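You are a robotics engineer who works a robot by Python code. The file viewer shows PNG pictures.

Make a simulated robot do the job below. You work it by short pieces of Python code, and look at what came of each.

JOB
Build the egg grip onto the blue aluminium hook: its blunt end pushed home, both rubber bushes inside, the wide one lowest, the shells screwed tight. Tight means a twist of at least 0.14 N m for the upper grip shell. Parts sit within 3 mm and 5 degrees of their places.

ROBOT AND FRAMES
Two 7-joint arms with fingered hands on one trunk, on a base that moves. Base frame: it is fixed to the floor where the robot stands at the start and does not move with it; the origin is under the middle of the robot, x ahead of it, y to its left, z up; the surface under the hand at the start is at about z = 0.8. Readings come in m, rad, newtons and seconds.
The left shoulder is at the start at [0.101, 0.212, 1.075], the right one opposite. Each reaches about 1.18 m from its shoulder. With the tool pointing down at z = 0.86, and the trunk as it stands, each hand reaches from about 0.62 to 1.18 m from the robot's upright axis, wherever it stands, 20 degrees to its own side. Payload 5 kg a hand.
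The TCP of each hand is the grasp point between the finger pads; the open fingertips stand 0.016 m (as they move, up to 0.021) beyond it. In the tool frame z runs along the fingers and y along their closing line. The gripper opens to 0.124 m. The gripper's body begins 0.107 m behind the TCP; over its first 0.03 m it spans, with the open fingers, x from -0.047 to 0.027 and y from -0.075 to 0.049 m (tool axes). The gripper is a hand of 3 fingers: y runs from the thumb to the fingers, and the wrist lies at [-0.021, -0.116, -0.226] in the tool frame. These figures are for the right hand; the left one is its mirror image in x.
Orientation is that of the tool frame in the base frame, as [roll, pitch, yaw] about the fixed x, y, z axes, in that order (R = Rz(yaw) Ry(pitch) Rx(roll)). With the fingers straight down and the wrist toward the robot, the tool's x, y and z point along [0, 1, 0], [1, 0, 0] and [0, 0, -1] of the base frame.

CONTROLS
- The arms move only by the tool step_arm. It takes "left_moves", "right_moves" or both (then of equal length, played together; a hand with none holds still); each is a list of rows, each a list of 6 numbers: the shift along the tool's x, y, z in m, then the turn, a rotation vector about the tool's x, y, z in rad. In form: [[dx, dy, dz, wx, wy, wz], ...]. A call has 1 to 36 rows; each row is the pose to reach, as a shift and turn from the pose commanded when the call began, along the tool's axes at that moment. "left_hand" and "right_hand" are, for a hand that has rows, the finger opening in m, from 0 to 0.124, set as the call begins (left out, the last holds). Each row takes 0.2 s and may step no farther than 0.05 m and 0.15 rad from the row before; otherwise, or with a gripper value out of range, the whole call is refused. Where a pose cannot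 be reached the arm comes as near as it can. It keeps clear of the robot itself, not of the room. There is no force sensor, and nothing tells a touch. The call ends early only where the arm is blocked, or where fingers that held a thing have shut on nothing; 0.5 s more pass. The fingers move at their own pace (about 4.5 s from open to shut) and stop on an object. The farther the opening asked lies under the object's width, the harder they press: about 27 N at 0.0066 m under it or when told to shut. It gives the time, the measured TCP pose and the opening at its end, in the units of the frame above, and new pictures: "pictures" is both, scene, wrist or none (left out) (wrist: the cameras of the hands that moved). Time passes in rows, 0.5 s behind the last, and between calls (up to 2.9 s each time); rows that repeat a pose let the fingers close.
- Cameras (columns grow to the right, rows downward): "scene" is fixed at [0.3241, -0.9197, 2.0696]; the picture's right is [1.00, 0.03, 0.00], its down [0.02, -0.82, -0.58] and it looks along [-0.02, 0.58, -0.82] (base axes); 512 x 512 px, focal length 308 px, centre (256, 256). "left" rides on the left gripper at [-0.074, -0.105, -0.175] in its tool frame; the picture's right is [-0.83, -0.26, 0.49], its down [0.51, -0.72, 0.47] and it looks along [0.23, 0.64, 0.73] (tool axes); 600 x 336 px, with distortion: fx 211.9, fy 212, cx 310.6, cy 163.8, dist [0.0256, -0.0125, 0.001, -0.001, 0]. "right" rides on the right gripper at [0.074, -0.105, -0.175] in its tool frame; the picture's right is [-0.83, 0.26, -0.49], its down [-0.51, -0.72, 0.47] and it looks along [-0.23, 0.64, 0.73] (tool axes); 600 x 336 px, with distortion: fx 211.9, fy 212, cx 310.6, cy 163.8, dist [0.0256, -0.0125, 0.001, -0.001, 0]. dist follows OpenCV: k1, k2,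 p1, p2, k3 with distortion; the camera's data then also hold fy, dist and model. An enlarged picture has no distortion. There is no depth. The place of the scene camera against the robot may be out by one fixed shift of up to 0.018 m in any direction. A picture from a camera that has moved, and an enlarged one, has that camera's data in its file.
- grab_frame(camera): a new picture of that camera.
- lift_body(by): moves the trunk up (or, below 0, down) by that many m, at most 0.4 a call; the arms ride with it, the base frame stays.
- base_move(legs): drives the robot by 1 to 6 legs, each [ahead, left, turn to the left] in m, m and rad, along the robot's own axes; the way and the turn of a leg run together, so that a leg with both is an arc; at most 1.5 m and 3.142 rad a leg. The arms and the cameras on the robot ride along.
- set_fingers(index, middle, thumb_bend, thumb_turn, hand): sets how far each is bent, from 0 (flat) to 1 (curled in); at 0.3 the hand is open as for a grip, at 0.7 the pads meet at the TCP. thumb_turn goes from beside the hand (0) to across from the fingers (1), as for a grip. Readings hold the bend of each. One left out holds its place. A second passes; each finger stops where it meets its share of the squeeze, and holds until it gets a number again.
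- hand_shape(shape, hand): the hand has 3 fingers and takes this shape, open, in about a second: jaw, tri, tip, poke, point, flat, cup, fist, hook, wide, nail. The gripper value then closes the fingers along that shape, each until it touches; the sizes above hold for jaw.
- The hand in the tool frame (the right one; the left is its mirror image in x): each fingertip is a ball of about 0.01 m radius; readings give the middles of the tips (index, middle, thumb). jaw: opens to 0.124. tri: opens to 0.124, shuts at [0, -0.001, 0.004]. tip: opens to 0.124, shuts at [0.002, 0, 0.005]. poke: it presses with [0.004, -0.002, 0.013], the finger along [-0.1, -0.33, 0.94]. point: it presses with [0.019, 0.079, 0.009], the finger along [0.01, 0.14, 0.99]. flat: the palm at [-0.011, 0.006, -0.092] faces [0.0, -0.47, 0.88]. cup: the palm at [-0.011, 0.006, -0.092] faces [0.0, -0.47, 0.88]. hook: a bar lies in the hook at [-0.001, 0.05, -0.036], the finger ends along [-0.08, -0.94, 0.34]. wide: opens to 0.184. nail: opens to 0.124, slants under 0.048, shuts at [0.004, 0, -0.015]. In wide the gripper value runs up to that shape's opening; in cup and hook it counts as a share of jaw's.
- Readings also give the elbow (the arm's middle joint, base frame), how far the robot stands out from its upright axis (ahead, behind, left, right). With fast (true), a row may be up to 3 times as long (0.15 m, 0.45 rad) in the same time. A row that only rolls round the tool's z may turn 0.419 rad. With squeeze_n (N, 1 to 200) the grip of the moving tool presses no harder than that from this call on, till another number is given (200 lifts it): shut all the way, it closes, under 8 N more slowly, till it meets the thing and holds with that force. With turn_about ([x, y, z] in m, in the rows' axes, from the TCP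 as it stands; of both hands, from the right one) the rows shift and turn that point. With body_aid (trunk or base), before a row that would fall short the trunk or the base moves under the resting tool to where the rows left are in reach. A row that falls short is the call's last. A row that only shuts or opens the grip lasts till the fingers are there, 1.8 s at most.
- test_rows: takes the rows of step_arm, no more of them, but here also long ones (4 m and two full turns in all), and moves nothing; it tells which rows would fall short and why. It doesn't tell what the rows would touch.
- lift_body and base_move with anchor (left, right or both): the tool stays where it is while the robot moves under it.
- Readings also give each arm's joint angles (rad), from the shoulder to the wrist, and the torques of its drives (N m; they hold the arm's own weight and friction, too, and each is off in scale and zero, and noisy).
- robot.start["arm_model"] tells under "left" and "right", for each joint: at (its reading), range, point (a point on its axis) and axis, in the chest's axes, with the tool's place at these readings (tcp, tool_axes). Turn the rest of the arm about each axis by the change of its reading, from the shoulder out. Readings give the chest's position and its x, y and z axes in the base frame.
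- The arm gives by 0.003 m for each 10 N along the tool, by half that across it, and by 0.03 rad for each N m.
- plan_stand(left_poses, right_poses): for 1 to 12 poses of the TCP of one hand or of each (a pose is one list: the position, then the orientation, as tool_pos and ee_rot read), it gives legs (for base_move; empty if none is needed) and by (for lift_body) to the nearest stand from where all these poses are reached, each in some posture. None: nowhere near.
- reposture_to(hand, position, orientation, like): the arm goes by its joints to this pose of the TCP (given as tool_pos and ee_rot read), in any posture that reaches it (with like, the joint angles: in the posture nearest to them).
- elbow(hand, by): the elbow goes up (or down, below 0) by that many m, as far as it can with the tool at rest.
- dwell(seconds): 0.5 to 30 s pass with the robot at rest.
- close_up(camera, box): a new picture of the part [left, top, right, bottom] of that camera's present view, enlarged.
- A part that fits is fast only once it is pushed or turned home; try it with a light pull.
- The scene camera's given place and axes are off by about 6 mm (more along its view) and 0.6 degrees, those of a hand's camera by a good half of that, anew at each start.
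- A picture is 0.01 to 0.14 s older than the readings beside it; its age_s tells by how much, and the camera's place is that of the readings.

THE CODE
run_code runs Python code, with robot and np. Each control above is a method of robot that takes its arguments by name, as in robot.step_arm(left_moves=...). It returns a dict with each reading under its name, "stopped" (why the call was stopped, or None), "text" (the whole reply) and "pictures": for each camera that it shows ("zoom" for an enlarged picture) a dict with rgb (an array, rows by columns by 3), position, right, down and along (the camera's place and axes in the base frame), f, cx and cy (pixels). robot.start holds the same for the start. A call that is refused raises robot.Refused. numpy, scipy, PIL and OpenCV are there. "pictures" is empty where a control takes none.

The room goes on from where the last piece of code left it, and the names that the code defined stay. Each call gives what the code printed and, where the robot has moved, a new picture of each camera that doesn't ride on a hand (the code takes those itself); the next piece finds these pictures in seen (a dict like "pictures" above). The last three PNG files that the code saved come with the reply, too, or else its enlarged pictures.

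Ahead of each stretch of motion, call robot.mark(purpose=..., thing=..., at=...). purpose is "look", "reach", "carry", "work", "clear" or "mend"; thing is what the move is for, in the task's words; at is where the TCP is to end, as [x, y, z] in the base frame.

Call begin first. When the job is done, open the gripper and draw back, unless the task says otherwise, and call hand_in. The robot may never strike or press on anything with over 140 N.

Request:
begin()

```text
The code runs in /workdir/runs/start0.
clock: 0.0
left_tool_pos: [0.6658, 0.3086, 1.0359]
left_ee_rot: [-3.141, 0.0, 1.571]
left_finger_gap: 0.1237
left_shape: jaw
left_bend: [0.3, 0.3, 0.3, 0.97]
left_fingertips: [[-0.0093, 0.0714, 0.0044], [0.0157, 0.0715, 0.0051], [-0.0012, -0.0712, 0.0021]]
left_joint angles: [1.66, 0.934, -0.382, 2.157, 1.094, -1.934, 0.738]
left_joint torques: [32.06, 12.42, 12.32, 0.6, -0.64, 0.57, 0.01]
left_elbow: [0.3722, 0.591, 0.9484]
right_tool_pos: [0.662, -0.3609, 1.0383]
right_ee_rot: [3.14, 0.002, 1.572]
right_finger_gap: 0.1235
right_shape: jaw
right_bend: [0.3, 0.3, 0.3, 0.97]
right_fingertips: [[0.0091, 0.0711, 0.004], [-0.016, 0.0716, 0.0051], [0.0002, -0.0719, 0.0018]]
right_joint angles: [1.688, 1.131, -0.459, 2.122, -1.929, 1.759, -2.44]
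right_joint torques: [23.45, 18.46, 11.32, 0.43, -0.43, -0.8, 0.05]
right_elbow: [0.307, -0.6391, 0.9944]
trunk travel left (down, up): [-0.264, 0.3]
robot x, y, heading: [0.0008, -0.0003, 0.002]
stands out: [0.761, 0.299, 0.686, 0.733]
chest position: [0.085, -0.0008, 1.087]
chest axes: [[0.8018, 0.0, -0.5976], [0.0, 1.0, 0.0], [0.5976, 0.0, 0.8018]]
at 0 s; pictures: scene
```

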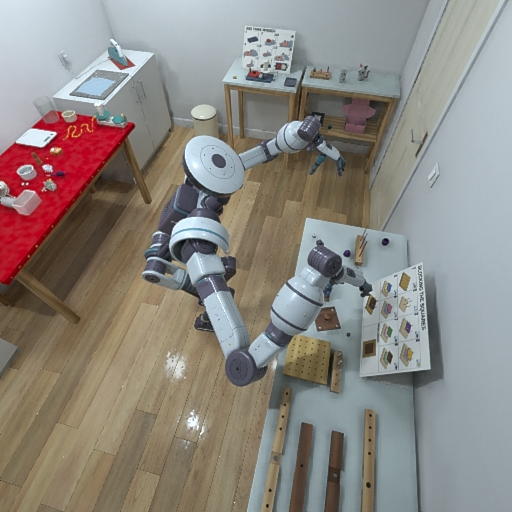

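```python
from PIL import Image
import cv2, json
print(robot.start.keys())
print(robot.start['arm_model'])
def save(p,name,scale=1):
    im=Image.fromarray(np.asarray(p['rgb']).astype(np.uint8))
    if scale!=1: im=im.resize((int(im.width*scale),int(im.height*scale)),Image.LANCZOS)
    im.save(name)
r=robot.close_up(camera='scene',box=[290,200,440,350])
z0=r['pictures']['zoom']; print({k:v for k,v in z0.items() if k!='rgb'}, z0['rgb'].shape)
save(z0,'a.png',2)
rl=robot.grab_frame(camera='left'); rr=robot.grab_frame(camera='right')
L0=rl['pictures']['left']; R0=rr['pictures']['right']
save(L0,'b.png',2); save(R0,'c.png',2)
print({k:v for k,v in L0.items() if k!='rgb'})
print({k:v for k,v in R0.items() if k!='rgb'})
```

```text
dict_keys(['stopped', 'text', 'clock', 'left_tool_pos', 'left_ee_rot', 'left_finger_gap', 'left_shape', 'left_bend', 'left_fingertips', 'left_joint angles', 'left_joint torques', 'left_elbow', 'right_tool_pos', 'right_ee_rot', 'right_finger_gap', 'right_shape', 'right_bend', 'right_fingertips', 'right_joint angles', 'right_joint torques', 'right_elbow', 'trunk travel left (down, up)', 'robot x, y, heading', 'stands out', 'chest position', 'chest axes', 'pictures', 'arm_model'])
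{'left': {'at': [1.65946, 0.93375, -0.38205, 2.1567, 1.09432, -1.93435, 0.7388], 'range': [[-1.15192, 2.96706], [-0.40143, 2.56563], [-2.56563, 2.56563], [0.03491, 2.51327], [-2.86234, 2.86234], [-2.00713, 2.00713], [-3.00197, 3.00197]], 'point': [[0.02, 0.1279, 0.0], [0.02, 0.2117, 0.0], [0.105, 0.3271, 0.0076], [0.3112, 0.5883, 0.0594], [0.3124, 0.519, 0.1876], [0.2681, 0.33, 0.4168], [0.3209, 0.33, 0.4013]], 'axis': [[0.0, -1.0, 0.0], [-0.0886, 0.0, 0.9961], [-0.5925, -0.8038, -0.0527], [0.776, -0.552, -0.3053], [0.1474, 0.6293, -0.763], [-0.189, -0.7393, -0.6463], [-0.9598, 0.0001, 0.2806]], 'slides': [False, False, False, False, False, False, False], 'tcp': [0.4958, 0.3087, 0.3052], 'tool_axes': [[0.0001, 1.0, 0.0], [0.8017, -0.0001, 0.5977], [0.5977, -0.0001, -0.8017]]}, 'right': {'at': [1.68704, 1.13132, -0.45937, 2.12197, -1.92929, 1.76016, -2.43927], 'range': [[-1.15192, 2.96706], [-0.40143, 2.56563], [-2.56563, 2.56563], [0.03491, 2.51327], [-2.86234, 2.86234], [-2.00713, 2.00713], [-3.00197, 3.00197]], 'point': [[0.02, -0.128, 0.0], [0.02, -0.2117, 0.0], [0.0807, -0.3416, 0.0071], [0.2328, -0.6379, 0.0573], [0.2554, -0.5723, 0.1855], [0.2643, -0.3818, 0.4174], [0.3171, -0.3818, 0.402]], 'axis': [[0.0, -1.0, 0.0], [0.1161, 0.0, -0.9932], [0.4226, -0.905, 0.0494], [-0.8571, -0.3814, 0.3463], [0.0296, 0.6347, 0.7722], [-0.1808, 0.7632, -0.6203], [0.9599, -0.0003, -0.2803]], 'slides': [False, False, False, False, False, False, False], 'tcp': [0.492, -0.3605, 0.3059], 'tool_axes': [[0.0003, 1.0, -0.0002], [0.8015, -0.0001, 0.598], [0.598, -0.0004, -0.8015]]}}
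{'position': array([ 0.3241, -0.9197,  2.0696]), 'right': array([0.9995, 0.0305, 0.    ]), 'down': array([ 0.0249, -0.8152, -0.5787]), 'along': array([-0.0177,  0.5784, -0.8155]), 'f': 1051.7, 'cx': -116.1, 'cy': 191.1, 'age_s': 0.09} (512, 512, 3)
{'position': array([0.5591, 0.2362, 1.2108]), 'right': array([-0.261 , -0.8309, -0.4915]), 'down': array([-0.7226,  0.5058, -0.4712]), 'along': array([ 0.64  ,  0.2322, -0.7324]), 'f': 211.9, 'cx': 310.6, 'cy': 163.8, 'fy': 212.0, 'dist': array([ 0.0256, -0.0125,  0.001 , -0.001 ,  0.    ]), 'model': 'radial', 'age_s': 0.055}
{'position': array([ 0.5577, -0.2857,  1.2144]), 'right': array([ 0.2608, -0.8306,  0.4921]), 'down': array([-0.7209, -0.5066, -0.4729]), 'along': array([ 0.6421, -0.2315, -0.7309]), 'f': 211.9, 'cx': 310.6, 'cy': 163.8, 'fy': 212.0, 'dist': array([ 0.0256, -0.0125,  0.001 , -0.001 ,  0.    ]), 'model': 'radial', 'age_s': 0.035}
at 0 s; pictures: a.png, b.png, c.png
```

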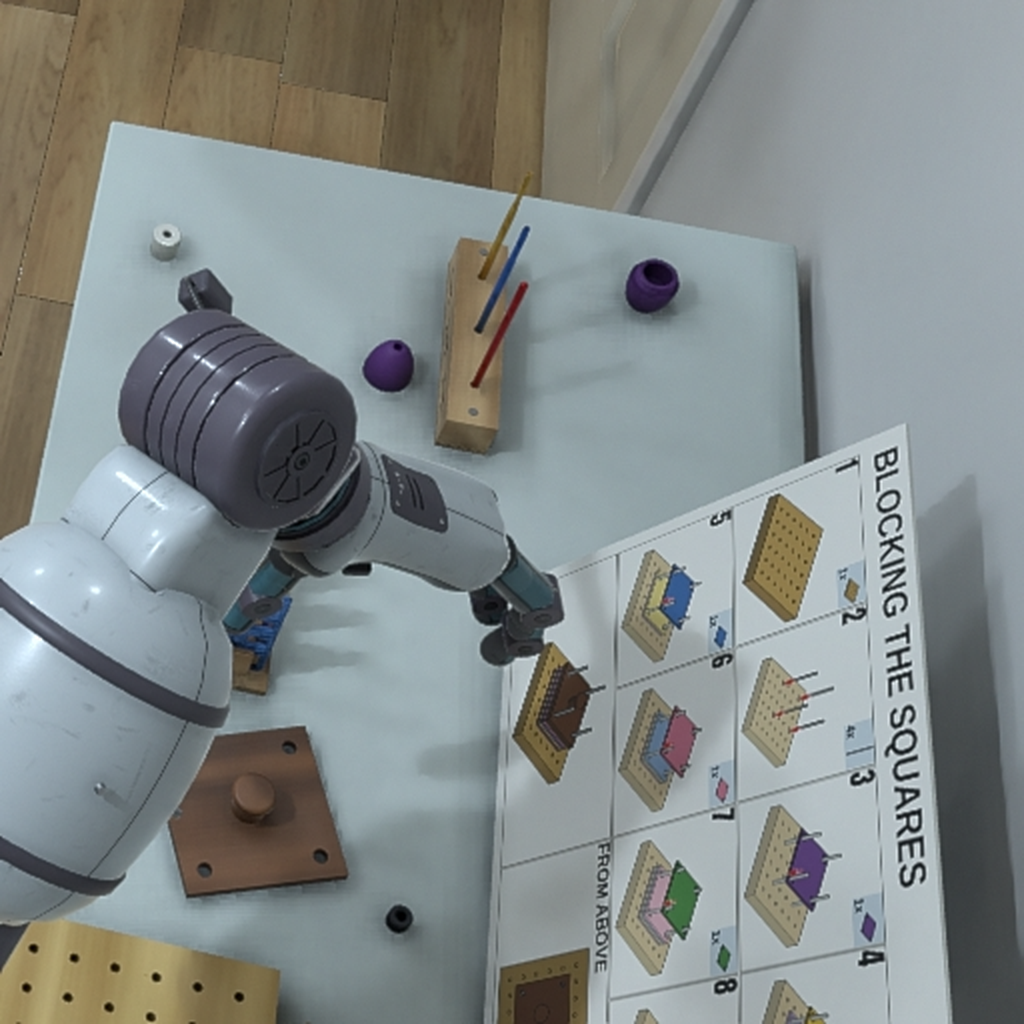

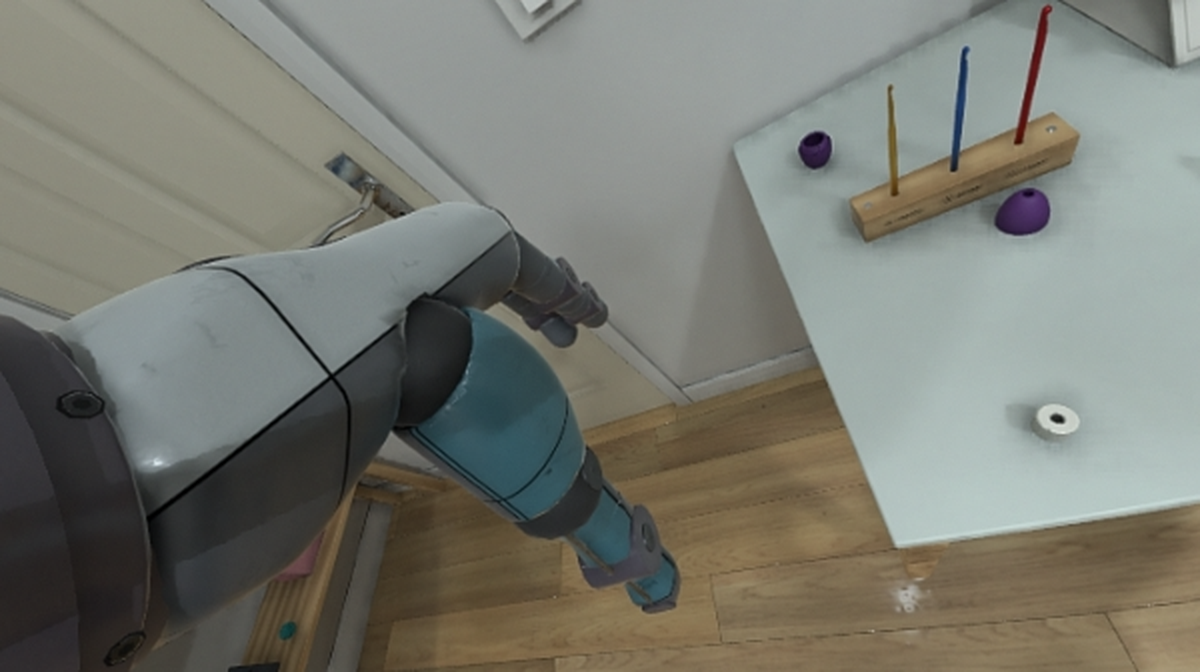

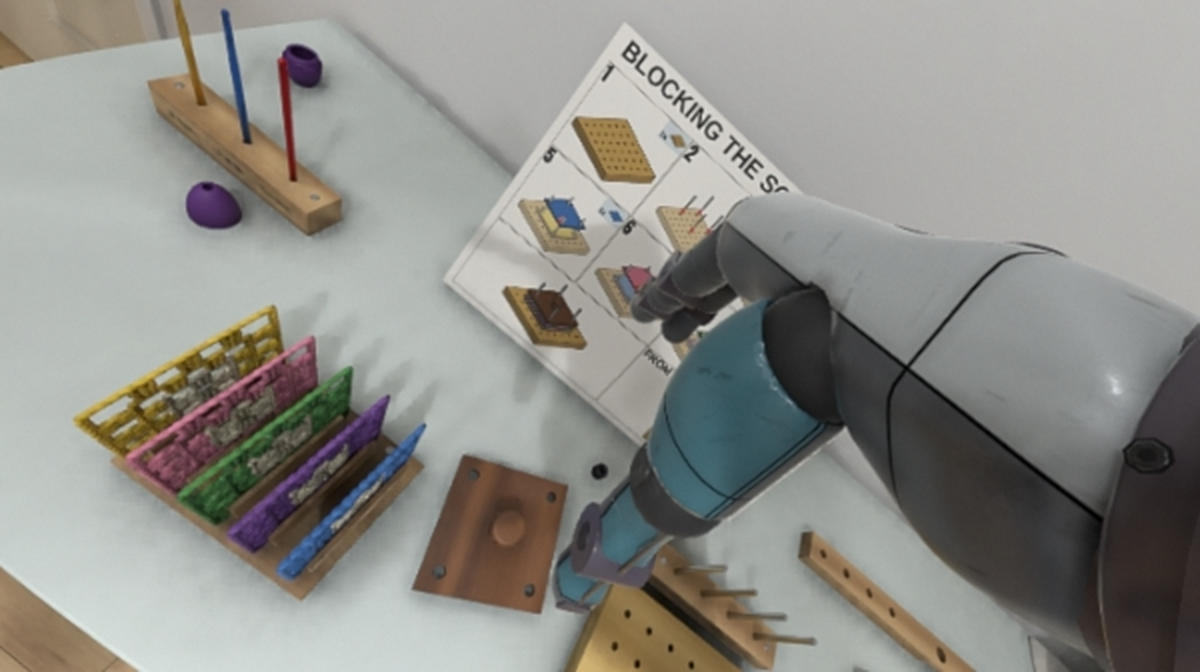

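```python
def zoom(cam,cx,cy,w,h=None):
    h=h or w
    W,H=(512,512) if cam=='scene' else (600,336)
    l=int(round(min(max(cx-w/2,0),W-w))); t=int(round(min(max(cy-h/2,0),H-h)))
    r=robot.close_up(camera=cam,box=[l,t,l+w,t+h])
    return r['pictures']['zoom']
def mont(ps,name,ncol=2,size=None):
    ims=[Image.fromarray(np.asarray(p['rgb'] if isinstance(p,dict) else p).astype(np.uint8)) for p in ps]
    if size: ims=[i.resize((size,int(size*i.height/i.width)),Image.LANCZOS) for i in ims]
    w=max(i.width for i in ims); h=max(i.height for i in ims)
    nr=(len(ims)+ncol-1)//ncol
    M=Image.new('RGB',(w*ncol,h*nr))
    for k,i in enumerate(ims): M.paste(i,((k%ncol)*w,(k//ncol)*h))
    M.save(name); print(name,[i.size for i in ims])
s_white=zoom('scene',314,235,40); s_up=zoom('scene',347,254,40); s_low=zoom('scene',385,242,40); s_blk=zoom('scene',348,335,40)
mont([s_white,s_up,s_low,s_blk],'a.png')
l_white=zoom('left',528,211,56); l_up=zoom('left',511,105,56); l_low=zoom('left',408,75,56); l_hook=zoom('left',480,60,120)
mont([l_white,l_up,l_low,l_hook],'b.png')
r_blk=zoom('right',300,235,56); r_up=zoom('right',107,103,56); r_low=zoom('right',152,33,56); r_hook=zoom('right',120,60,120)
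mont([r_blk,r_up,r_low,r_hook],'c.png')
```

```text
a.png [(512, 512), (512, 512), (512, 512), (512, 512)]
b.png [(600, 332), (600, 332), (600, 332), (600, 332)]
c.png [(600, 332), (600, 332), (600, 332), (600, 332)]
at 0 s; pictures: a.png, b.png, c.png
```

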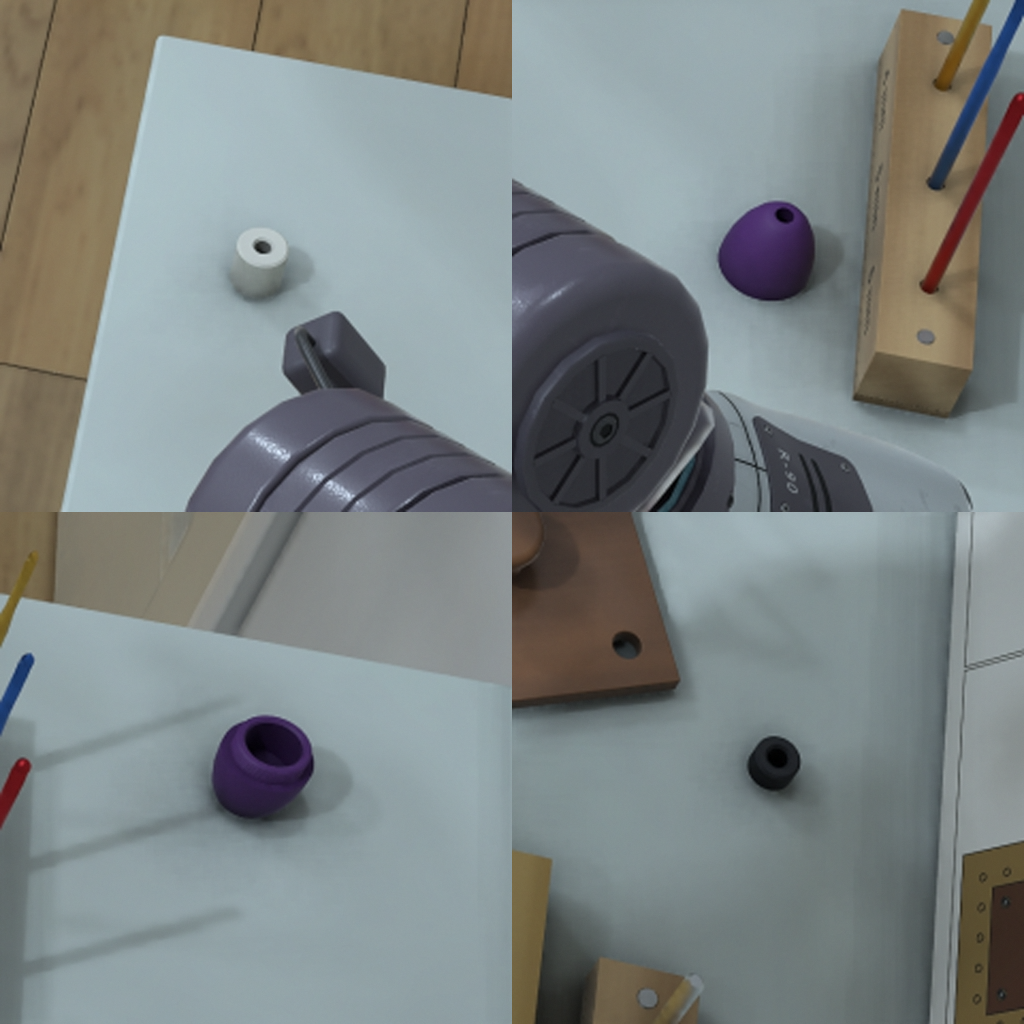

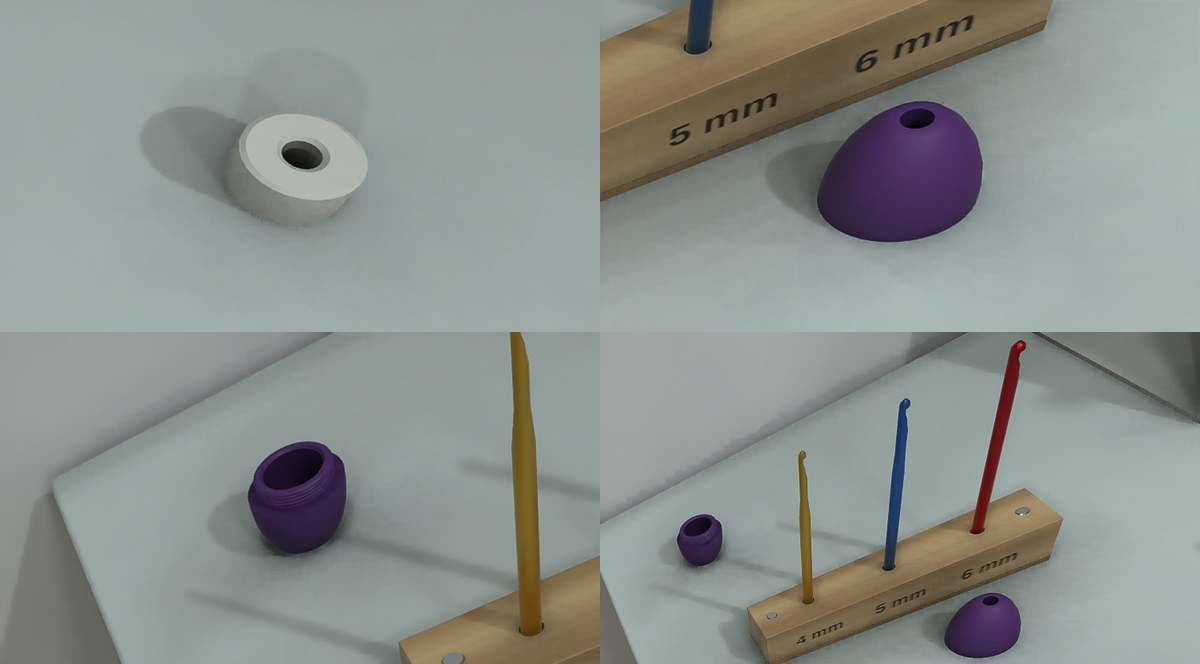

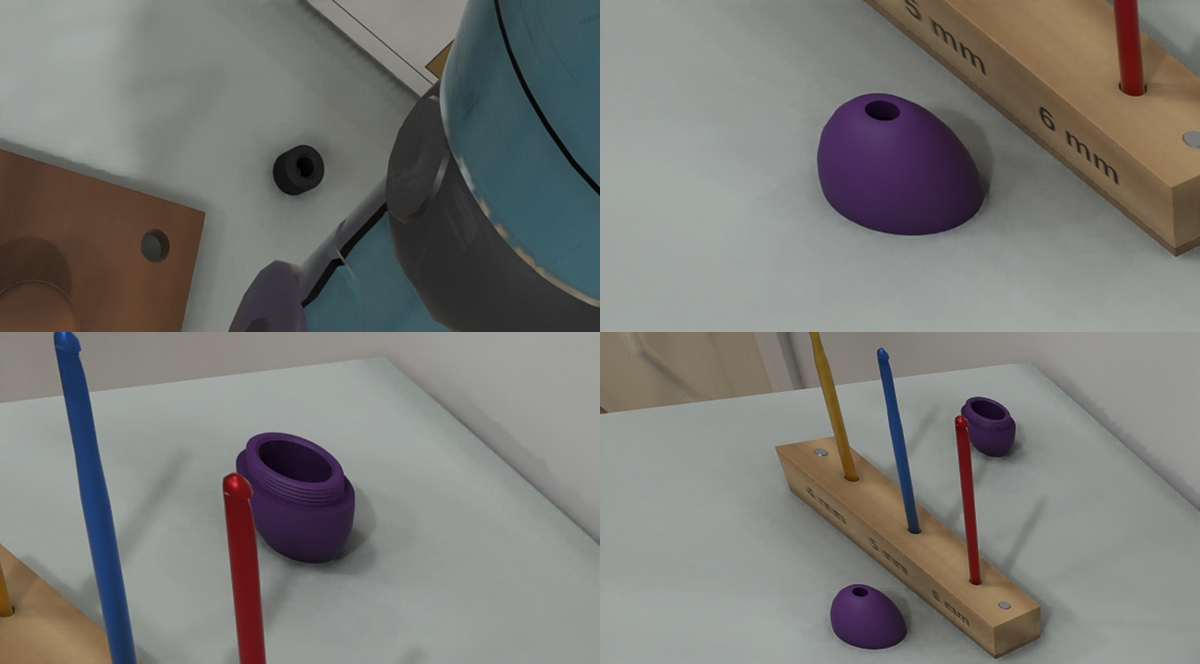

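```python
np.set_printoptions(precision=4,suppress=True,linewidth=150)
def axes(p):
    A=np.array([p['right'],p['down'],p['along']],float).T
    U,S,Vt=np.linalg.svd(A); return U@Vt
def ray(p,u,v):
    if 'dist' in p and p['dist'] is not None:
        K=np.array([[p['f'],0,p['cx']],[0,p['fy'],p['cy']],[0,0,1]])
        x,y=cv2.undistortPoints(np.array([[[u,v]]],float),K,np.array(p['dist']))[0,0]
    else:
        x=(u-p['cx'])/p['f']; y=(v-p['cy'])/p.get('fy',p['f'])
    d=axes(p)@np.array([x,y,1.]); return np.array(p['position'],float),d/np.linalg.norm(d)
def proj(p,X):
    X=np.atleast_2d(X); c=(X-np.array(p['position']))@axes(p)
    if 'dist' in p and p['dist'] is not None:
        K=np.array([[p['f'],0,p['cx']],[0,p['fy'],p['cy']],[0,0,1]])
        return cv2.projectPoints(c,np.zeros(3),np.zeros(3),K,np.array(p['dist']))[0].reshape(-1,2)
    return np.c_[p['f']*c[:,0]/c[:,2]+p['cx'],p.get('fy',p['f'])*c[:,1]/c[:,2]+p['cy']]
def onz(p,u,v,z):
    o,d=ray(p,u,v); return o+d*(z-o[2])/d[2]
def tri(obs):
    A=np.zeros((3,3));b=np.zeros(3);rs=[ray(*o) for o in obs]
    for o,d in rs:
        M=np.eye(3)-np.outer(d,d);A+=M;b+=M@o
    X=np.linalg.solve(A,b)
    return X,[round(float(np.linalg.norm((np.eye(3)-np.outer(d,d))@(X-o)))*1000,2) for o,d in rs]
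for n in ['l_white','l_up','l_low','l_hook','r_blk','r_up','r_low','r_hook','s_white','s_blk']:
    p=globals()[n]; print(n,{k:v for k,v in p.items() if k in('f','fy','cx','cy')})
print('dome hole',tri([(l_up,317,118),(r_up,282,110)]), tri([(l_up,317,118),(r_up,282,110),(s_up,272,215)]))
print('low rim',tri([(l_low,294,467-332),(r_low,294,461-332)]), tri([(l_low,294,467-332),(r_low,294,461-332),(s_low,273,746-512)]))
print('hook base',tri([(l_hook,289,567-332),(r_hook,314,530-332)]),tri([(l_hook,289,567-332),(r_hook,314,530-332),(s_up,935-512,183)]))
print('hook top',tri([(l_hook,306,402-332),(r_hook,282,352-332)]))
print('white',tri([(l_white,303,154),(s_white,262,247)]))
print('black',tri([(r_blk,305,166),(s_blk,777-512,757-512)]))
a=zoom('scene',270,55,90); b=zoom('scene',345,75,90); c=zoom('scene',50,160,120); d=zoom('scene',335,420,180)
mont([a,b,c,d],'a.png')
```

```text
l_white {'f': 1268.6, 'cx': -989.8, 'cy': -112.4}
l_up {'f': 1262.7, 'cx': -884.5, 'cy': 514.1}
l_low {'f': 1262.7, 'cx': -277.1, 'cy': 691.8}
l_hook {'f': 585.4, 'cx': -166.6, 'cy': 452.1}
r_blk {'f': 1266.6, 'cx': 362.9, 'cy': -257.3}
r_up {'f': 1268.6, 'cx': 1501.3, 'cy': 526.3}
r_low {'f': 1266.6, 'cx': 1234.9, 'cy': 938.8}
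r_hook {'f': 584.2, 'cx': 821.5, 'cy': 451.3}
s_white {'f': 3943.7, 'cx': -486.4, 'cy': 524.8}
s_blk {'f': 3943.7, 'cx': -921.6, 'cy': -755.2}
dome hole (array([ 0.7827, -0.0209,  0.8346]), [2.13, 2.13]) (array([ 0.7678, -0.0152,  0.8457]), [6.31, 16.52, 18.84])
low rim (array([0.9866, 0.0507, 0.8354]), [3.33, 3.33]) (array([0.9636, 0.0536, 0.85  ]), [5.73, 17.79, 15.59])
hook base (array([ 0.8436, -0.005 ,  0.8358]), [2.63, 2.63]) (array([0.8264, 0.0002, 0.8483]), [5.94, 17.19, 17.87])
hook top (array([ 0.8438, -0.0052,  0.9547]), [2.57, 2.57])
white (array([0.6071, 0.0974, 0.8431]), [13.19, 13.19])
black (array([ 0.7032, -0.4324,  0.8462]), [10.9, 10.9])
a.png [(512, 512), (512, 512), (512, 512), (512, 512)]
at 0 s; pictures: a.png
```

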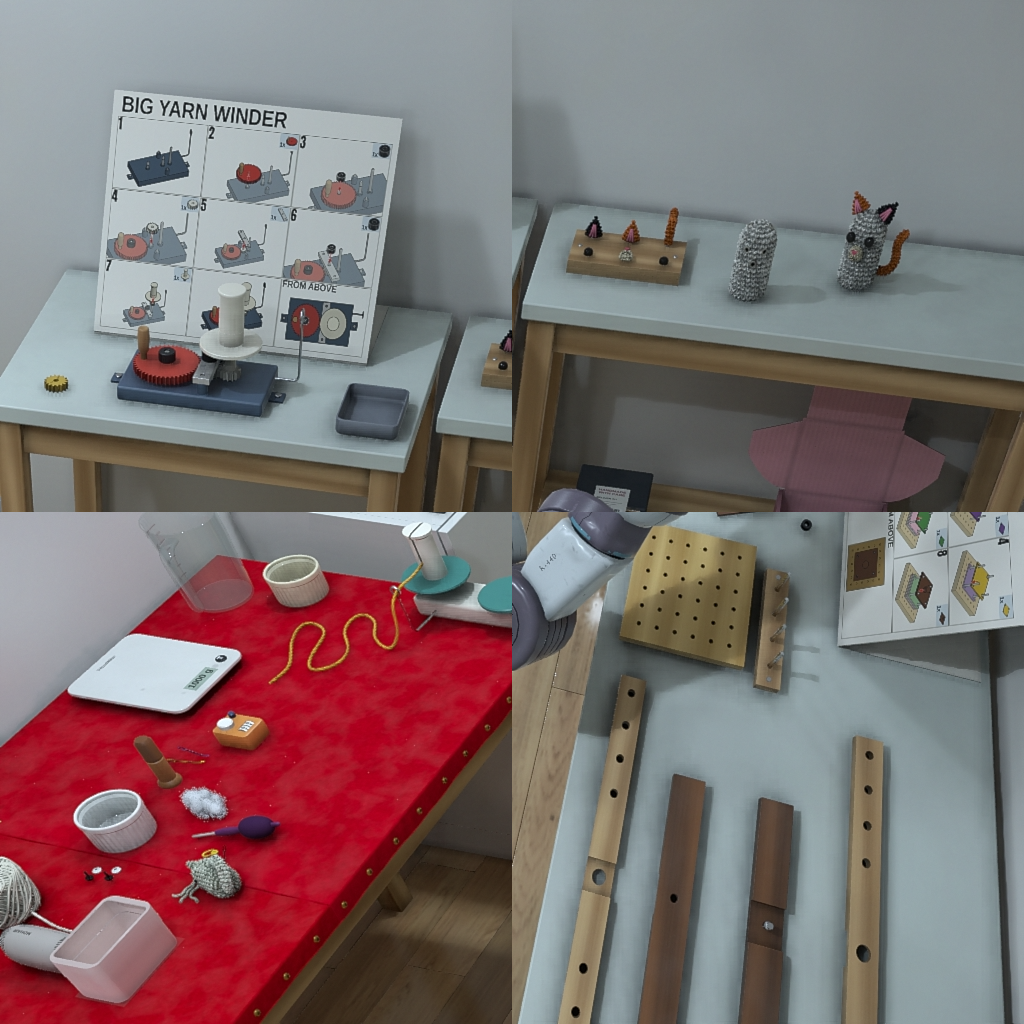

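```python
def crop(p,box,s=4,grid=20,gain=1.0):
    from PIL import ImageDraw
    a=np.asarray(p['rgb']).astype(float)
    if gain!=1: a=255*(a/255)**(1/gain)
    im=Image.fromarray(a.clip(0,255).astype(np.uint8)).crop(box)
    im=im.resize((im.width*s,im.height*s),Image.BICUBIC)
    d=ImageDraw.Draw(im)
    if grid:
        for x in range((box[0]//grid+1)*grid,box[2],grid):
            X=(x-box[0]+.5)*s; d.line([(X,0),(X,8)],fill=(255,255,0)); d.text((X+2,8),str(x),fill=(255,255,0))
        for y in range((box[1]//grid+1)*grid,box[3],grid):
            Y=(y-box[1]+.5)*s; d.line([(0,Y),(8,Y)],fill=(255,255,0)); d.text((10,Y-5),str(y),fill=(255,255,0))
    return np.array(im)
mont([crop(l_white,(210,95,390,245),3),crop(r_blk,(255,130,345,205),6,gain=2),crop(l_low,(210,90,390,240),3,gain=1.8),crop(r_low,(210,90,390,240),3,gain=1.8)],'a.png')
l_bh=zoom('left',482,35,100,56); l_bh2=zoom('left',480,70,100,56)
r_bh=zoom('right',115,28,100,56); r_bh2=zoom('right',120,58,100,56)
mont([l_bh,r_bh,l_bh2,r_bh2],'b.png')
mont([crop(s_low,(190,180,340,320),4,gain=2),crop(s_white,(200,200,350,340),4),crop(s_blk,(200,190,350,330),4,gain=2),crop(s_up,(180,180,330,320),4,gain=1.5)],'c.png')
```

```text
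a.png [(540, 450), (540, 450), (540, 450), (540, 450)]
b.png [(600, 332), (600, 332), (600, 332), (600, 332)]
c.png [(600, 560), (600, 560), (600, 560), (600, 560)]
at 0 s; pictures: a.png, b.png, c.png
```

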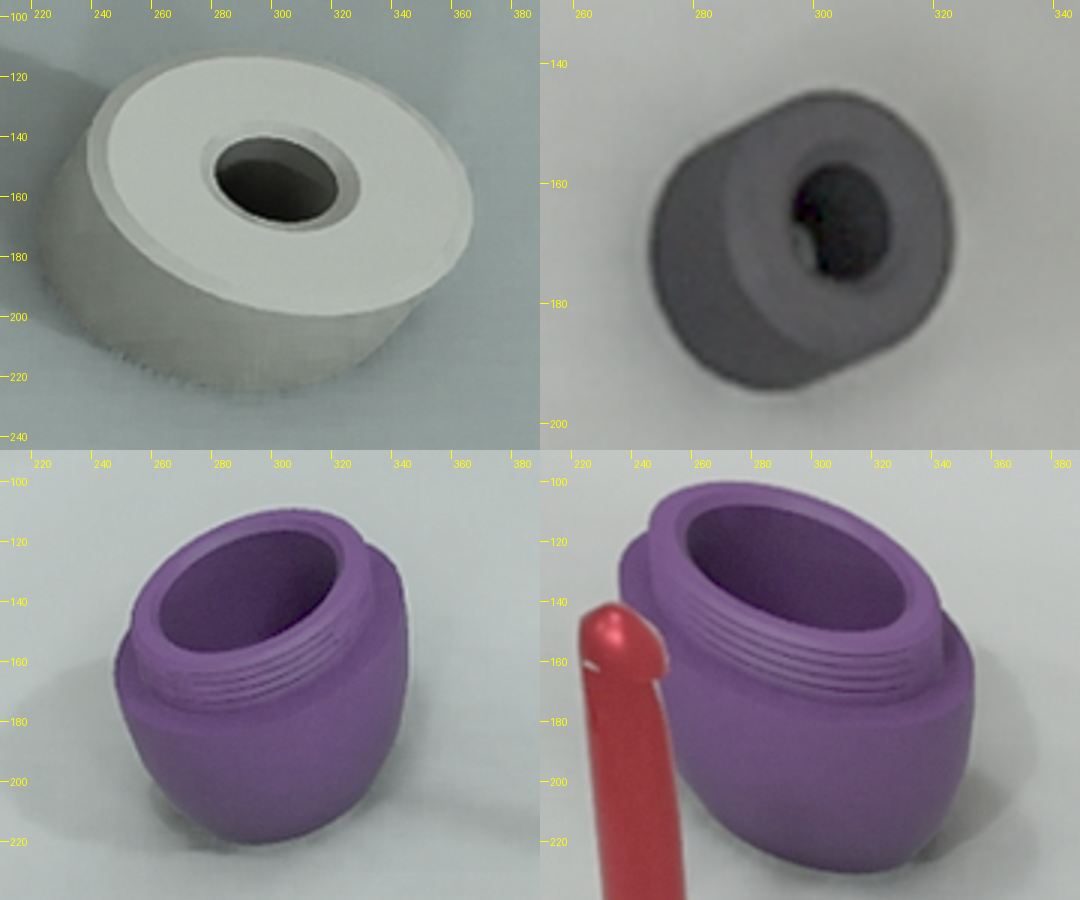

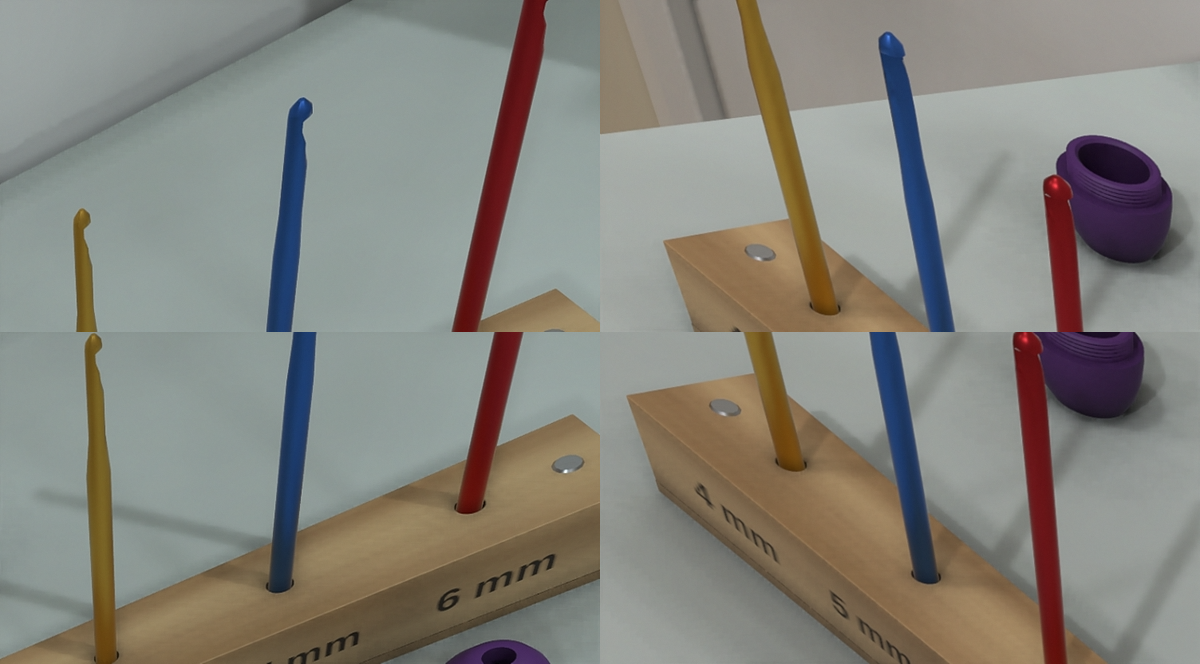

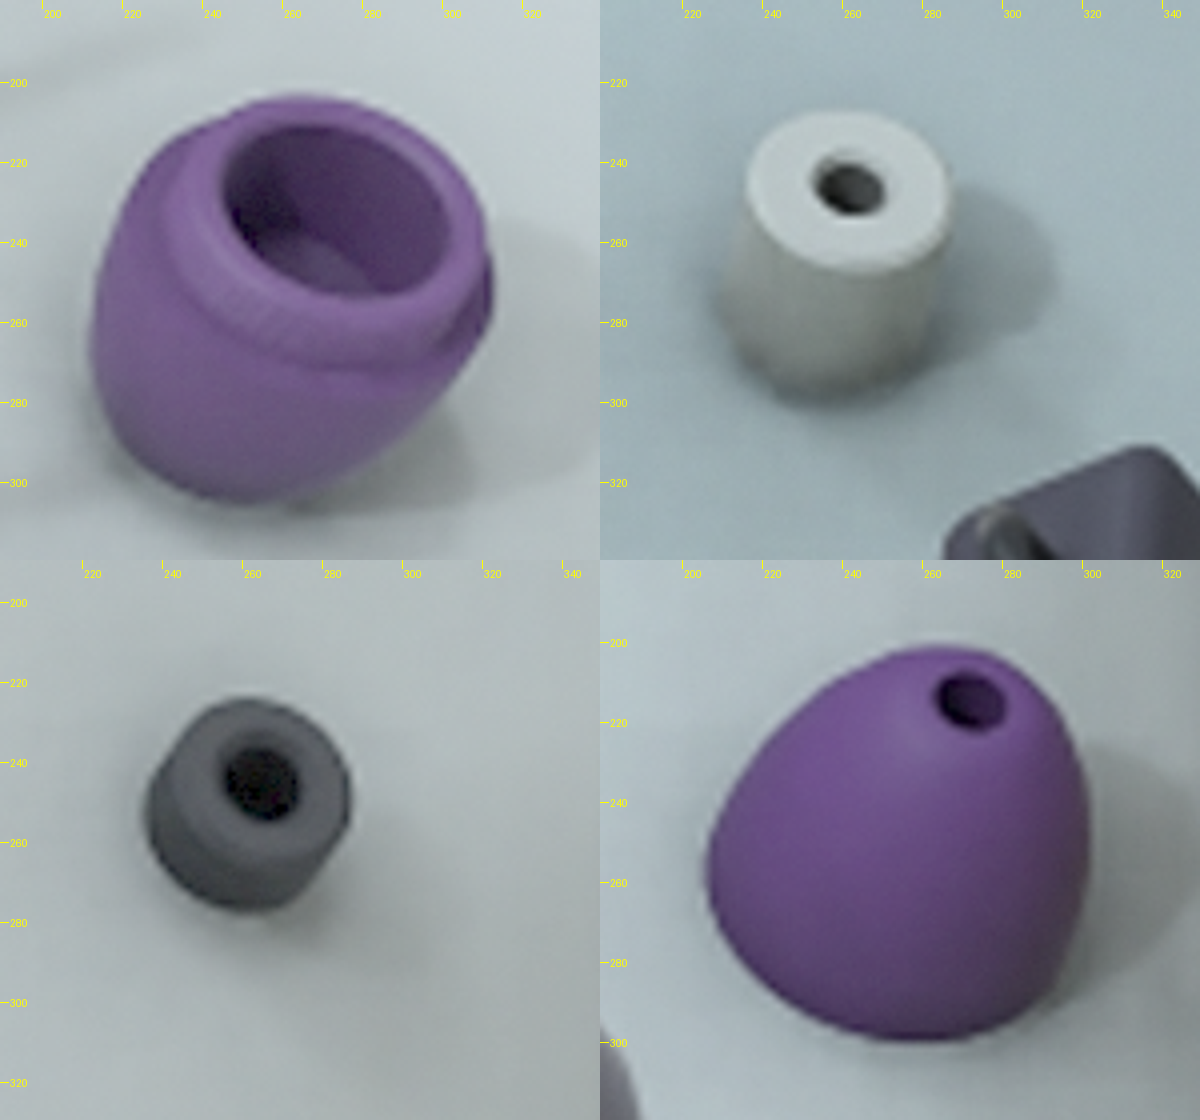

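```python
from scipy.optimize import least_squares
from scipy.spatial.transform import Rotation as Rot
def circ(p,pts,z):
    P=np.array([onz(p,u,v,z)[:2] for u,v in pts])
    A=np.c_[2*P,np.ones(len(P))]; s=np.linalg.lstsq(A,(P**2).sum(1),rcond=None)[0]
    r=np.sqrt(s[2]+s[0]**2+s[1]**2)
    return s[:2],round(2*r*1000,2),round(float(np.std(np.linalg.norm(P-s[:2],axis=1)))*1000,2)
def un(pts,box,s,off=(0,0)): return [((x-off[0])/s+box[0]-.5,(y-off[1])/s+box[1]-.5) for x,y in pts]
def circ_axis(p,pts,c,z0):
    f=lambda q:[np.linalg.norm(onz(p,u,v,q[0])[:2]-c)-q[1] for u,v in pts]
    s=least_squares(f,[z0,0.01],x_scale=1e-3); return round(s.x[0],4),round(s.x[1]*2000,2),round(float(np.std(s.fun))*1000,2)
b=(210,95)
top=un([(87,150),(120,90),(230,52),(360,75),(450,145),(473,210),(440,283)],b,3)
c=circ(l_white,top,0.822); print('white top',c)
print('white hole',circ(l_white,un([(216,172),(262,138),(320,155),(339,190),(292,223),(235,205)],b,3),0.822))
print('white chamfer',circ(l_white,un([(199,168),(262,122),(335,143),(360,187),(298,232),(225,208)],b,3),0.822))
print('white bottom',circ_axis(l_white,un([(38,250),(60,310),(130,362),(240,393),(320,378),(372,345)],b,3),c[0],0.80))
b=(255,130)
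top=un([(830,90),(900,120),(945,185),(955,240),(940,305),(900,348)],b,6,(540,0))
c=circ(r_blk,top,0.812); print('blk top',c)
print('blk hole',circ(r_blk,un([(792,215),(835,163),(880,190),(891,235),(850,281),(805,255)],b,6,(540,0)),0.812))
print('blk bottom',circ_axis(r_blk,un([(690,158),(655,215),(650,270),(675,340),(730,385),(790,389)],b,6,(540,0)),c[0],0.80))
b=(210,90)
c=circ(l_low,un([(158,617),(200,562),(260,534),(315,532),(338,565),(305,615),(250,643),(195,652)],b,3,(0,450)),0.8354); print('low hole',c)
print('low thread',circ(l_low,un([(131,620),(175,558),(250,516),(320,510),(368,550)],b,3,(0,450)),0.8354))
print('low shoulder',circ_axis(l_low,un([(115,665),(135,718),(190,735),(280,715),(360,665),(403,590),(385,553)],b,3,(0,450)),c[0],0.83))
print('low bottom',circ_axis(l_low,un([(200,828),(250,845),(300,835),(350,800)],b,3,(0,450)),c[0],0.80))
c=circ(r_low,un([(686,535),(740,505),(820,520),(890,565),(907,600),(850,631),(770,615),(705,575)],b,3,(540,450)),0.8354); print('low hole',c)
print('low thread',circ(r_low,un([(648,525),(680,490),(760,483),(850,515),(920,565),(942,610)],b,3,(540,450)),0.8354))
print('low shoulder',circ_axis(r_low,un([(619,572),(640,535),(975,665),(955,618),(880,722),(780,707)],b,3,(540,450)),c[0],0.83))
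print('low bottom',circ_axis(r_low,un([(740,830),(790,862),(850,873),(900,862),(935,830)],b,3,(540,450)),c[0],0.80))
c=circ(l_up,[(300,119),(316,108),(334,117),(318,128)],0.8346); print('dome hole',c)
print('dome base',circ_axis(l_up,[(218,205),(240,231),(290,242),(340,229),(375,198)],c[0],0.80))
c=circ(r_up,[(265,109),(281,100),(299,111),(283,121)],0.8346); print('dome hole',c)
print('dome base',circ_axis(r_up,[(225,195),(260,224),(310,235),(360,224),(384,195)],c[0],0.80))
print('table corner',tri([(l_low,52,483-332),(r_low,383,356-332)]))
print('screw1',tri([(l_hook,172,616-332),(r_hook,221,453-332)]),'screw2',tri([(l_hook,422,511-332),(r_hook,405,605-332)]))
for uv in [(735,147),(895,545),(1199,500)]: print(onz(L0,uv[0]/2,uv[1]/2,0.8))
for uv in [(445,280),(640,445),(415,590),(540,612),(567,485),(465,455),(110,462),(302,598),(423,463),(668,545),(770,665)]: print(uv,onz(R0,uv[0]/2,uv[1]/2,0.805))
```

```text
white top (array([0.6238, 0.0882]), np.float64(21.09), 0.08)
white hole (array([0.624 , 0.0881]), np.float64(6.77), 0.04)
white chamfer (array([0.6242, 0.0878]), np.float64(8.8), 0.06)
white bottom (np.float64(0.8), np.float64(20.23), 0.12)
blk top (array([ 0.729 , -0.4457]), np.float64(15.38), 0.02)
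blk hole (array([ 0.7294, -0.4459]), np.float64(6.53), 0.05)
blk bottom (np.float64(0.802), np.float64(14.54), 0.05)
low hole (array([0.9816, 0.0528]), np.float64(21.35), 0.44)
low thread (array([0.9812, 0.0527]), np.float64(29.05), 0.25)
low shoulder (np.float64(0.8286), np.float64(35.69), 0.42)
low bottom (np.float64(0.8033), np.float64(24.9), 0.54)
low hole (array([0.9922, 0.0527]), np.float64(22.12), 0.1)
low thread (array([0.9922, 0.0529]), np.float64(29.58), 0.22)
low shoulder (np.float64(0.8285), np.float64(36.35), 0.14)
low bottom (np.float64(0.8032), np.float64(26.33), 0.61)
dome hole (array([ 0.7802, -0.0201]), np.float64(7.24), 0.09)
dome base (np.float64(0.8017), np.float64(35.21), 0.29)
dome hole (array([ 0.785 , -0.0203]), np.float64(7.45), 0.17)
dome base (np.float64(0.8019), np.float64(36.13), 0.14)
table corner (array([1.1176, 0.1095, 0.7997]), [5.01, 5.01])
screw1 (array([0.8594, 0.0678, 0.8355]), [2.93, 2.93]) screw2 (array([ 0.8285, -0.078 ,  0.8352]), [2.23, 2.23])
[1.1016 0.1095 0.8   ]
[0.5934 0.2224 0.8   ]
[0.5566 0.0562 0.8   ]
(445, 280) [ 0.8433 -0.2073  0.805 ]
(640, 445) [ 0.7793 -0.4847  0.805 ]
(415, 590) [ 0.5828 -0.3321  0.805 ]
(540, 612) [ 0.599  -0.4334  0.805 ]
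(567, 485) [ 0.7026 -0.418   0.805 ]
(465, 455) [ 0.6867 -0.3163  0.805 ]
(110, 462) [ 0.5878 -0.1183  0.805 ]
(302, 598) [ 0.5568 -0.2663  0.805 ]
(423, 463) [ 0.666  -0.2882  0.805 ]
(668, 545) [ 0.6933 -0.5448  0.805 ]
(770, 665) [ 0.6311 -0.6891  0.805 ]
at 0 s; pictures: none, as the robot has not moved
```

```python
AM=robot.start['arm_model']
S=dict(robot.start)
def fk(side,q,st=None,allp=False):
    st=st or S
    m=AM[side]; R=np.eye(3); t=np.zeros(3); pts=[];axs=[]
    for i in range(7):
        a=np.array(m['axis'][i]); a=a/np.linalg.norm(a); p=np.array(m['point'][i])
        pts.append(R@p+t); axs.append(R@a)
        Ri=Rot.from_rotvec(a*(q[i]-m['at'][i])).as_matrix()
        t=R@(p-Ri@p)+t; R=R@Ri
    C=np.array(st['chest axes']).T; c=np.array(st['chest position'])
    P=C@(R@np.array(m['tcp'])+t)+c; Rt=C@R@np.array(m['tool_axes']).T
    if allp: return P,Rt,np.array([C@p+c for p in pts]),np.array([C@a for a in axs])
    return P,Rt
def pose(side,st=None):
    st=st or S
    return np.array(st[side+'_tool_pos'],float),Rot.from_euler('xyz',st[side+'_ee_rot']).as_matrix()
def ik(side,P,R,q0=None,w=0.01):
    rg=np.array(AM[side]['range']); q0=np.array(S[side+'_joint angles'] if q0 is None else q0)
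    mid=rg.mean(1); half=(rg[:,1]-rg[:,0])/2
    def f(q):
        p,r=fk(side,q); return np.r_[(p-P)*10,Rot.from_matrix(r@R.T).as_rotvec()*2,w*(q-q0),0.02*((q-mid)/half)**5]
    s=least_squares(f,np.clip(q0,rg[:,0]+1e-3,rg[:,1]-1e-3),bounds=(rg[:,0],rg[:,1]))
    p,r,pts,_=fk(side,s.x,allp=True)
    return s.x,np.linalg.norm(p-P),np.linalg.norm(Rot.from_matrix(r@R.T).as_rotvec()),pts
RD=np.array([[0,1,0],[1,0,0],[0,0,-1.]]).T
def Rz(d): return Rot.from_euler('z',d,degrees=True).as_matrix()
def ori(side,tilt,yaw):
    # index side raised by tilt (deg) about the closing line; yaw about vertical, 0 = closing line along +x
    s=1 if side=='right' else -1
    return Rz(yaw)@Rot.from_euler('x',s*tilt,degrees=True).as_matrix()@RD
print(ori('right',90,0),ori('left',90,0))
for side in('left','right'): print(fk(side,S[side+'_joint angles'])[0],S[side+'_tool_pos'])
def chk(side,P,t,y,q0=None):
    q,e,er,pts=ik(side,np.array(P),ori(side,t,y),q0); print(side,P,t,y,np.round(q,2),round(e*1000,1),round(er,3),'elbow',np.round(pts[3],2),'wrist',np.round(pts[5],2)); return q
for y in (-20,0,20): chk('left',[0.987,0.052,0.817],60,y); chk('left',[0.72,0.13,0.817],60,y)
for t in (45,60,90):
    q=None
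    for y in (0,-40,-70,-90,-102): q=chk('right',[0.844,-0.005,0.92],t,y,q)
for sg in (1,-1):
    q=None
    for y in (0,30,60,90,120): q=chk('right',[0.72,0.13,0.84],25,sg*y,q)
for y in (0,30,60): chk('right',[0.624,0.088,0.82],25,y); chk('right',[0.729,-0.446,0.81],25,y)
mont([zoom('left',280,150,100,56),zoom('left',315,275,100,56),zoom('scene',327,160,50),zoom('scene',350,285,60)],'a.png')
```

```text
[[ 0.  1.  0.]
 [ 0.  0.  1.]
 [ 1.  0. -0.]] [[ 0.  1.  0.]
 [ 0.  0. -1.]
 [-1.  0. -0.]]
[0.6649 0.308  1.0358] [0.6658, 0.3086, 1.0359]
[ 0.6625 -0.361   1.039 ] [0.662, -0.3609, 1.0383]
left [0.987, 0.052, 0.817] 60 -20 [ 1.62  0.21 -0.27  0.86  1.4  -1.28  0.06] 0.0 0.0 elbow [0.51 0.3  0.84] wrist [0.95 0.29 0.91]
left [0.72, 0.13, 0.817] 60 -20 [ 1.05  0.53 -0.12  1.82  1.5  -1.31  0.44] 0.0 0.0 elbow [0.3  0.45 0.71] wrist [0.68 0.36 0.91]
left [0.987, 0.052, 0.817] 60 0 [ 1.44  0.28 -0.31  1.25  1.16 -1.01  0.52] 0.0 0.0 elbow [0.46 0.33 0.78] wrist [0.87 0.26 0.91]
left [0.72, 0.13, 0.817] 60 0 [ 0.9   0.49 -0.05  2.04  1.15 -1.16  0.77] 0.0 0.0 elbow [0.24 0.43 0.67] wrist [0.6  0.34 0.91]
left [0.987, 0.052, 0.817] 60 20 [ 1.32  0.27 -0.34  1.49  0.67 -0.9   1.06] 0.0 0.0 elbow [0.42 0.33 0.74] wrist [0.81 0.21 0.91]
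left [0.72, 0.13, 0.817] 60 20 [ 0.8   0.39 -0.05  2.22  0.68 -1.14  1.11] 0.0 0.0 elbow [0.21 0.39 0.64] wrist [0.54 0.28 0.91]
right [0.844, -0.005, 0.92] 45 0 [ 1.57  0.56 -0.68  1.8  -2.15  1.16 -2.02] 0.0 0.0 elbow [ 0.45 -0.45  0.85] wrist [ 0.73 -0.18  1.06]
right [0.844, -0.005, 0.92] 45 -40 [ 1.91  0.64 -1.24  1.99 -2.64  1.44 -0.92] 0.0 0.0 elbow [ 0.49 -0.47  0.97] wrist [ 0.64 -0.06  1.06]
right [0.844, -0.005, 0.92] 45 -70 [ 2.4   0.43 -1.81  1.89 -2.37  1.72 -0.18] 0.0 0.0 elbow [ 0.54 -0.38  1.15] wrist [0.64 0.04 1.06]
right [0.844, -0.005, 0.92] 45 -90 [ 2.58  0.21 -2.04  1.72 -2.01  1.77  0.15] 0.0 0.0 elbow [ 0.55 -0.28  1.23] wrist [0.67 0.11 1.06]
right [0.844, -0.005, 0.92] 45 -102 [ 2.63  0.09 -2.13  1.59 -1.8   1.8   0.28] 0.0 0.0 elbow [ 0.55 -0.23  1.25] wrist [0.7  0.14 1.06]
right [0.844, -0.005, 0.92] 60 0 [ 1.41  0.53 -0.54  1.8  -2.06  0.99 -2.06] 0.0 0.0 elbow [ 0.42 -0.44  0.79] wrist [ 0.73 -0.21  1.01]
right [0.844, -0.005, 0.92] 60 -40 [ 1.81  0.7  -1.23  2.05 -2.86  1.25 -0.72] 0.0 0.001 elbow [ 0.46 -0.49  0.93] wrist [ 0.62 -0.09  1.01]
right [0.844, -0.005, 0.92] 60 -70 [ 2.4   0.44 -1.92  1.97 -2.6   1.7   0.07] 0.0 0.0 elbow [ 0.54 -0.38  1.15] wrist [0.61 0.03 1.01]
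right [0.844, -0.005, 0.92] 60 -90 [ 2.58  0.18 -2.13  1.8  -2.18  1.8   0.4 ] 0.0 0.0 elbow [ 0.55 -0.27  1.23] wrist [0.64 0.11 1.01]
right [0.844, -0.005, 0.92] 60 -102 [ 2.63  0.04 -2.21  1.66 -1.94  1.83  0.52] 0.0 0.0 elbow [ 0.55 -0.2   1.25] wrist [0.67 0.15 1.01]
right [0.844, -0.005, 0.92] 90 0 [ 1.17  0.37 -0.32  1.73 -1.75  0.71 -2.27] 0.0 0.0 elbow [ 0.36 -0.37  0.7 ] wrist [ 0.73 -0.23  0.9 ]
right [0.844, -0.005, 0.92] 90 -40 [ 0.9  -0.4   0.06  2.01 -2.86  0.78 -2.18] 1.7 0.031 elbow [ 0.25 -0.03  0.66] wrist [ 0.61 -0.11  0.89]
right [0.844, -0.005, 0.92] 90 -70 [ 0.8  -0.4   0.01  1.92 -2.86  0.27 -2.27] 23.6 0.419 elbow [ 0.21 -0.03  0.65] wrist [ 0.61 -0.07  0.82]
right [0.844, -0.005, 0.92] 90 -90 [ 0.88 -0.4  -0.24  1.58 -2.12 -0.82 -3.  ] 27.3 0.455 elbow [ 0.24 -0.02  0.66] wrist [0.65 0.09 0.77]
right [0.844, -0.005, 0.92] 90 -102 [ 1.   -0.4  -0.31  1.41 -2.05 -1.18 -3.  ] 30.5 0.471 elbow [ 0.29 -0.02  0.68] wrist [0.69 0.15 0.78]
right [0.72, 0.13, 0.84] 25 0 [ 1.74  0.45 -1.13  2.01 -2.45  1.43 -1.65] 0.0 0.0 elbow [ 0.51 -0.39  0.89] wrist [0.6  0.02 1.04]
right [0.72, 0.13, 0.84] 25 30 [ 1.83  0.52 -1.18  1.87 -2.    1.1  -2.26] 0.0 0.0 elbow [ 0.51 -0.42  0.93] wrist [ 0.68 -0.03  1.04]
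right [0.72, 0.13, 0.84] 25 60 [ 1.81  0.42 -1.09  1.62 -1.57  1.2  -3.  ] 0.0 0.0 elbow [ 0.52 -0.38  0.92] wrist [ 0.76 -0.03  1.04]
right [0.72, 0.13, 0.84] 25 90 [ 1.87  0.36 -1.12  1.62 -1.57  1.36 -3.  ] 33.1 0.43 elbow [ 0.54 -0.35  0.93] wrist [0.75 0.02 1.06]
right [0.72, 0.13, 0.84] 25 120 [ 1.79  0.21 -0.95  1.54 -1.57  1.7  -3.  ] 76.0 0.836 elbow [ 0.54 -0.29  0.9 ] wrist [0.76 0.06 1.08]
right [0.72, 0.13, 0.84] 25 0 [ 1.74  0.45 -1.13  2.01 -2.45  1.43 -1.65] 0.0 0.0 elbow [ 0.51 -0.39  0.89] wrist [0.6  0.02 1.04]
right [0.72, 0.13, 0.84] 25 -30 [ 2.17  0.37 -1.62  2.02 -2.39  1.6  -0.82] 0.0 0.0 elbow [ 0.56 -0.35  1.05] wrist [0.56 0.09 1.04]
right [0.72, 0.13, 0.84] 25 -60 [ 2.46  0.14 -1.91  1.88 -2.01  1.7  -0.21] 0.0 0.0 elbow [ 0.57 -0.24  1.18] wrist [0.56 0.17 1.04]
right [0.72, 0.13, 0.84] 25 -90 [ 2.57 -0.06 -2.03  1.63 -1.59  1.76  0.16] 0.0 0.0 elbow [ 0.55 -0.15  1.23] wrist [0.61 0.25 1.04]
right [0.72, 0.13, 0.84] 25 -120 [ 2.56 -0.19 -2.11  1.34 -1.23  1.85  0.43] 0.0 0.0 elbow [ 0.54 -0.09  1.22] wrist [0.68 0.29 1.04]
right [0.624, 0.088, 0.82] 25 0 [ 1.66  0.57 -1.14  2.28 -2.51  1.51 -1.54] 0.0 0.0 elbow [ 0.47 -0.44  0.87] wrist [ 0.51 -0.03  1.02]
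right [0.729, -0.446, 0.81] 25 0 [ 1.1   1.34 -0.45  1.82 -1.61  0.9  -2.7 ] 0.0 0.0 elbow [ 0.19 -0.67  0.98] wrist [ 0.61 -0.56  1.01]
right [0.624, 0.088, 0.82] 25 30 [ 1.55  0.58 -0.95  2.14 -2.14  1.28 -2.23] 0.0 0.0 elbow [ 0.44 -0.45  0.84] wrist [ 0.58 -0.07  1.02]
right [0.729, -0.446, 0.81] 25 30 [ 1.2   1.16 -0.36  1.71 -1.57  1.26 -3.  ] 19.0 0.257 elbow [ 0.24 -0.65  0.92] wrist [ 0.66 -0.56  1.03]
right [0.624, 0.088, 0.82] 25 60 [ 1.62  0.53 -0.96  1.93 -1.69  1.27 -2.88] 0.0 0.0 elbow [ 0.47 -0.43  0.85] wrist [ 0.67 -0.07  1.02]
right [0.729, -0.446, 0.81] 25 60 [ 1.39  1.12 -0.53  1.7  -1.57  1.45 -3.  ] 53.9 0.675 elbow [ 0.28 -0.63  0.93] wrist [ 0.69 -0.51  1.05]
a.png [(600, 332), (600, 332), (512, 512), (512, 512)]
at 0 s; pictures: a.png
```

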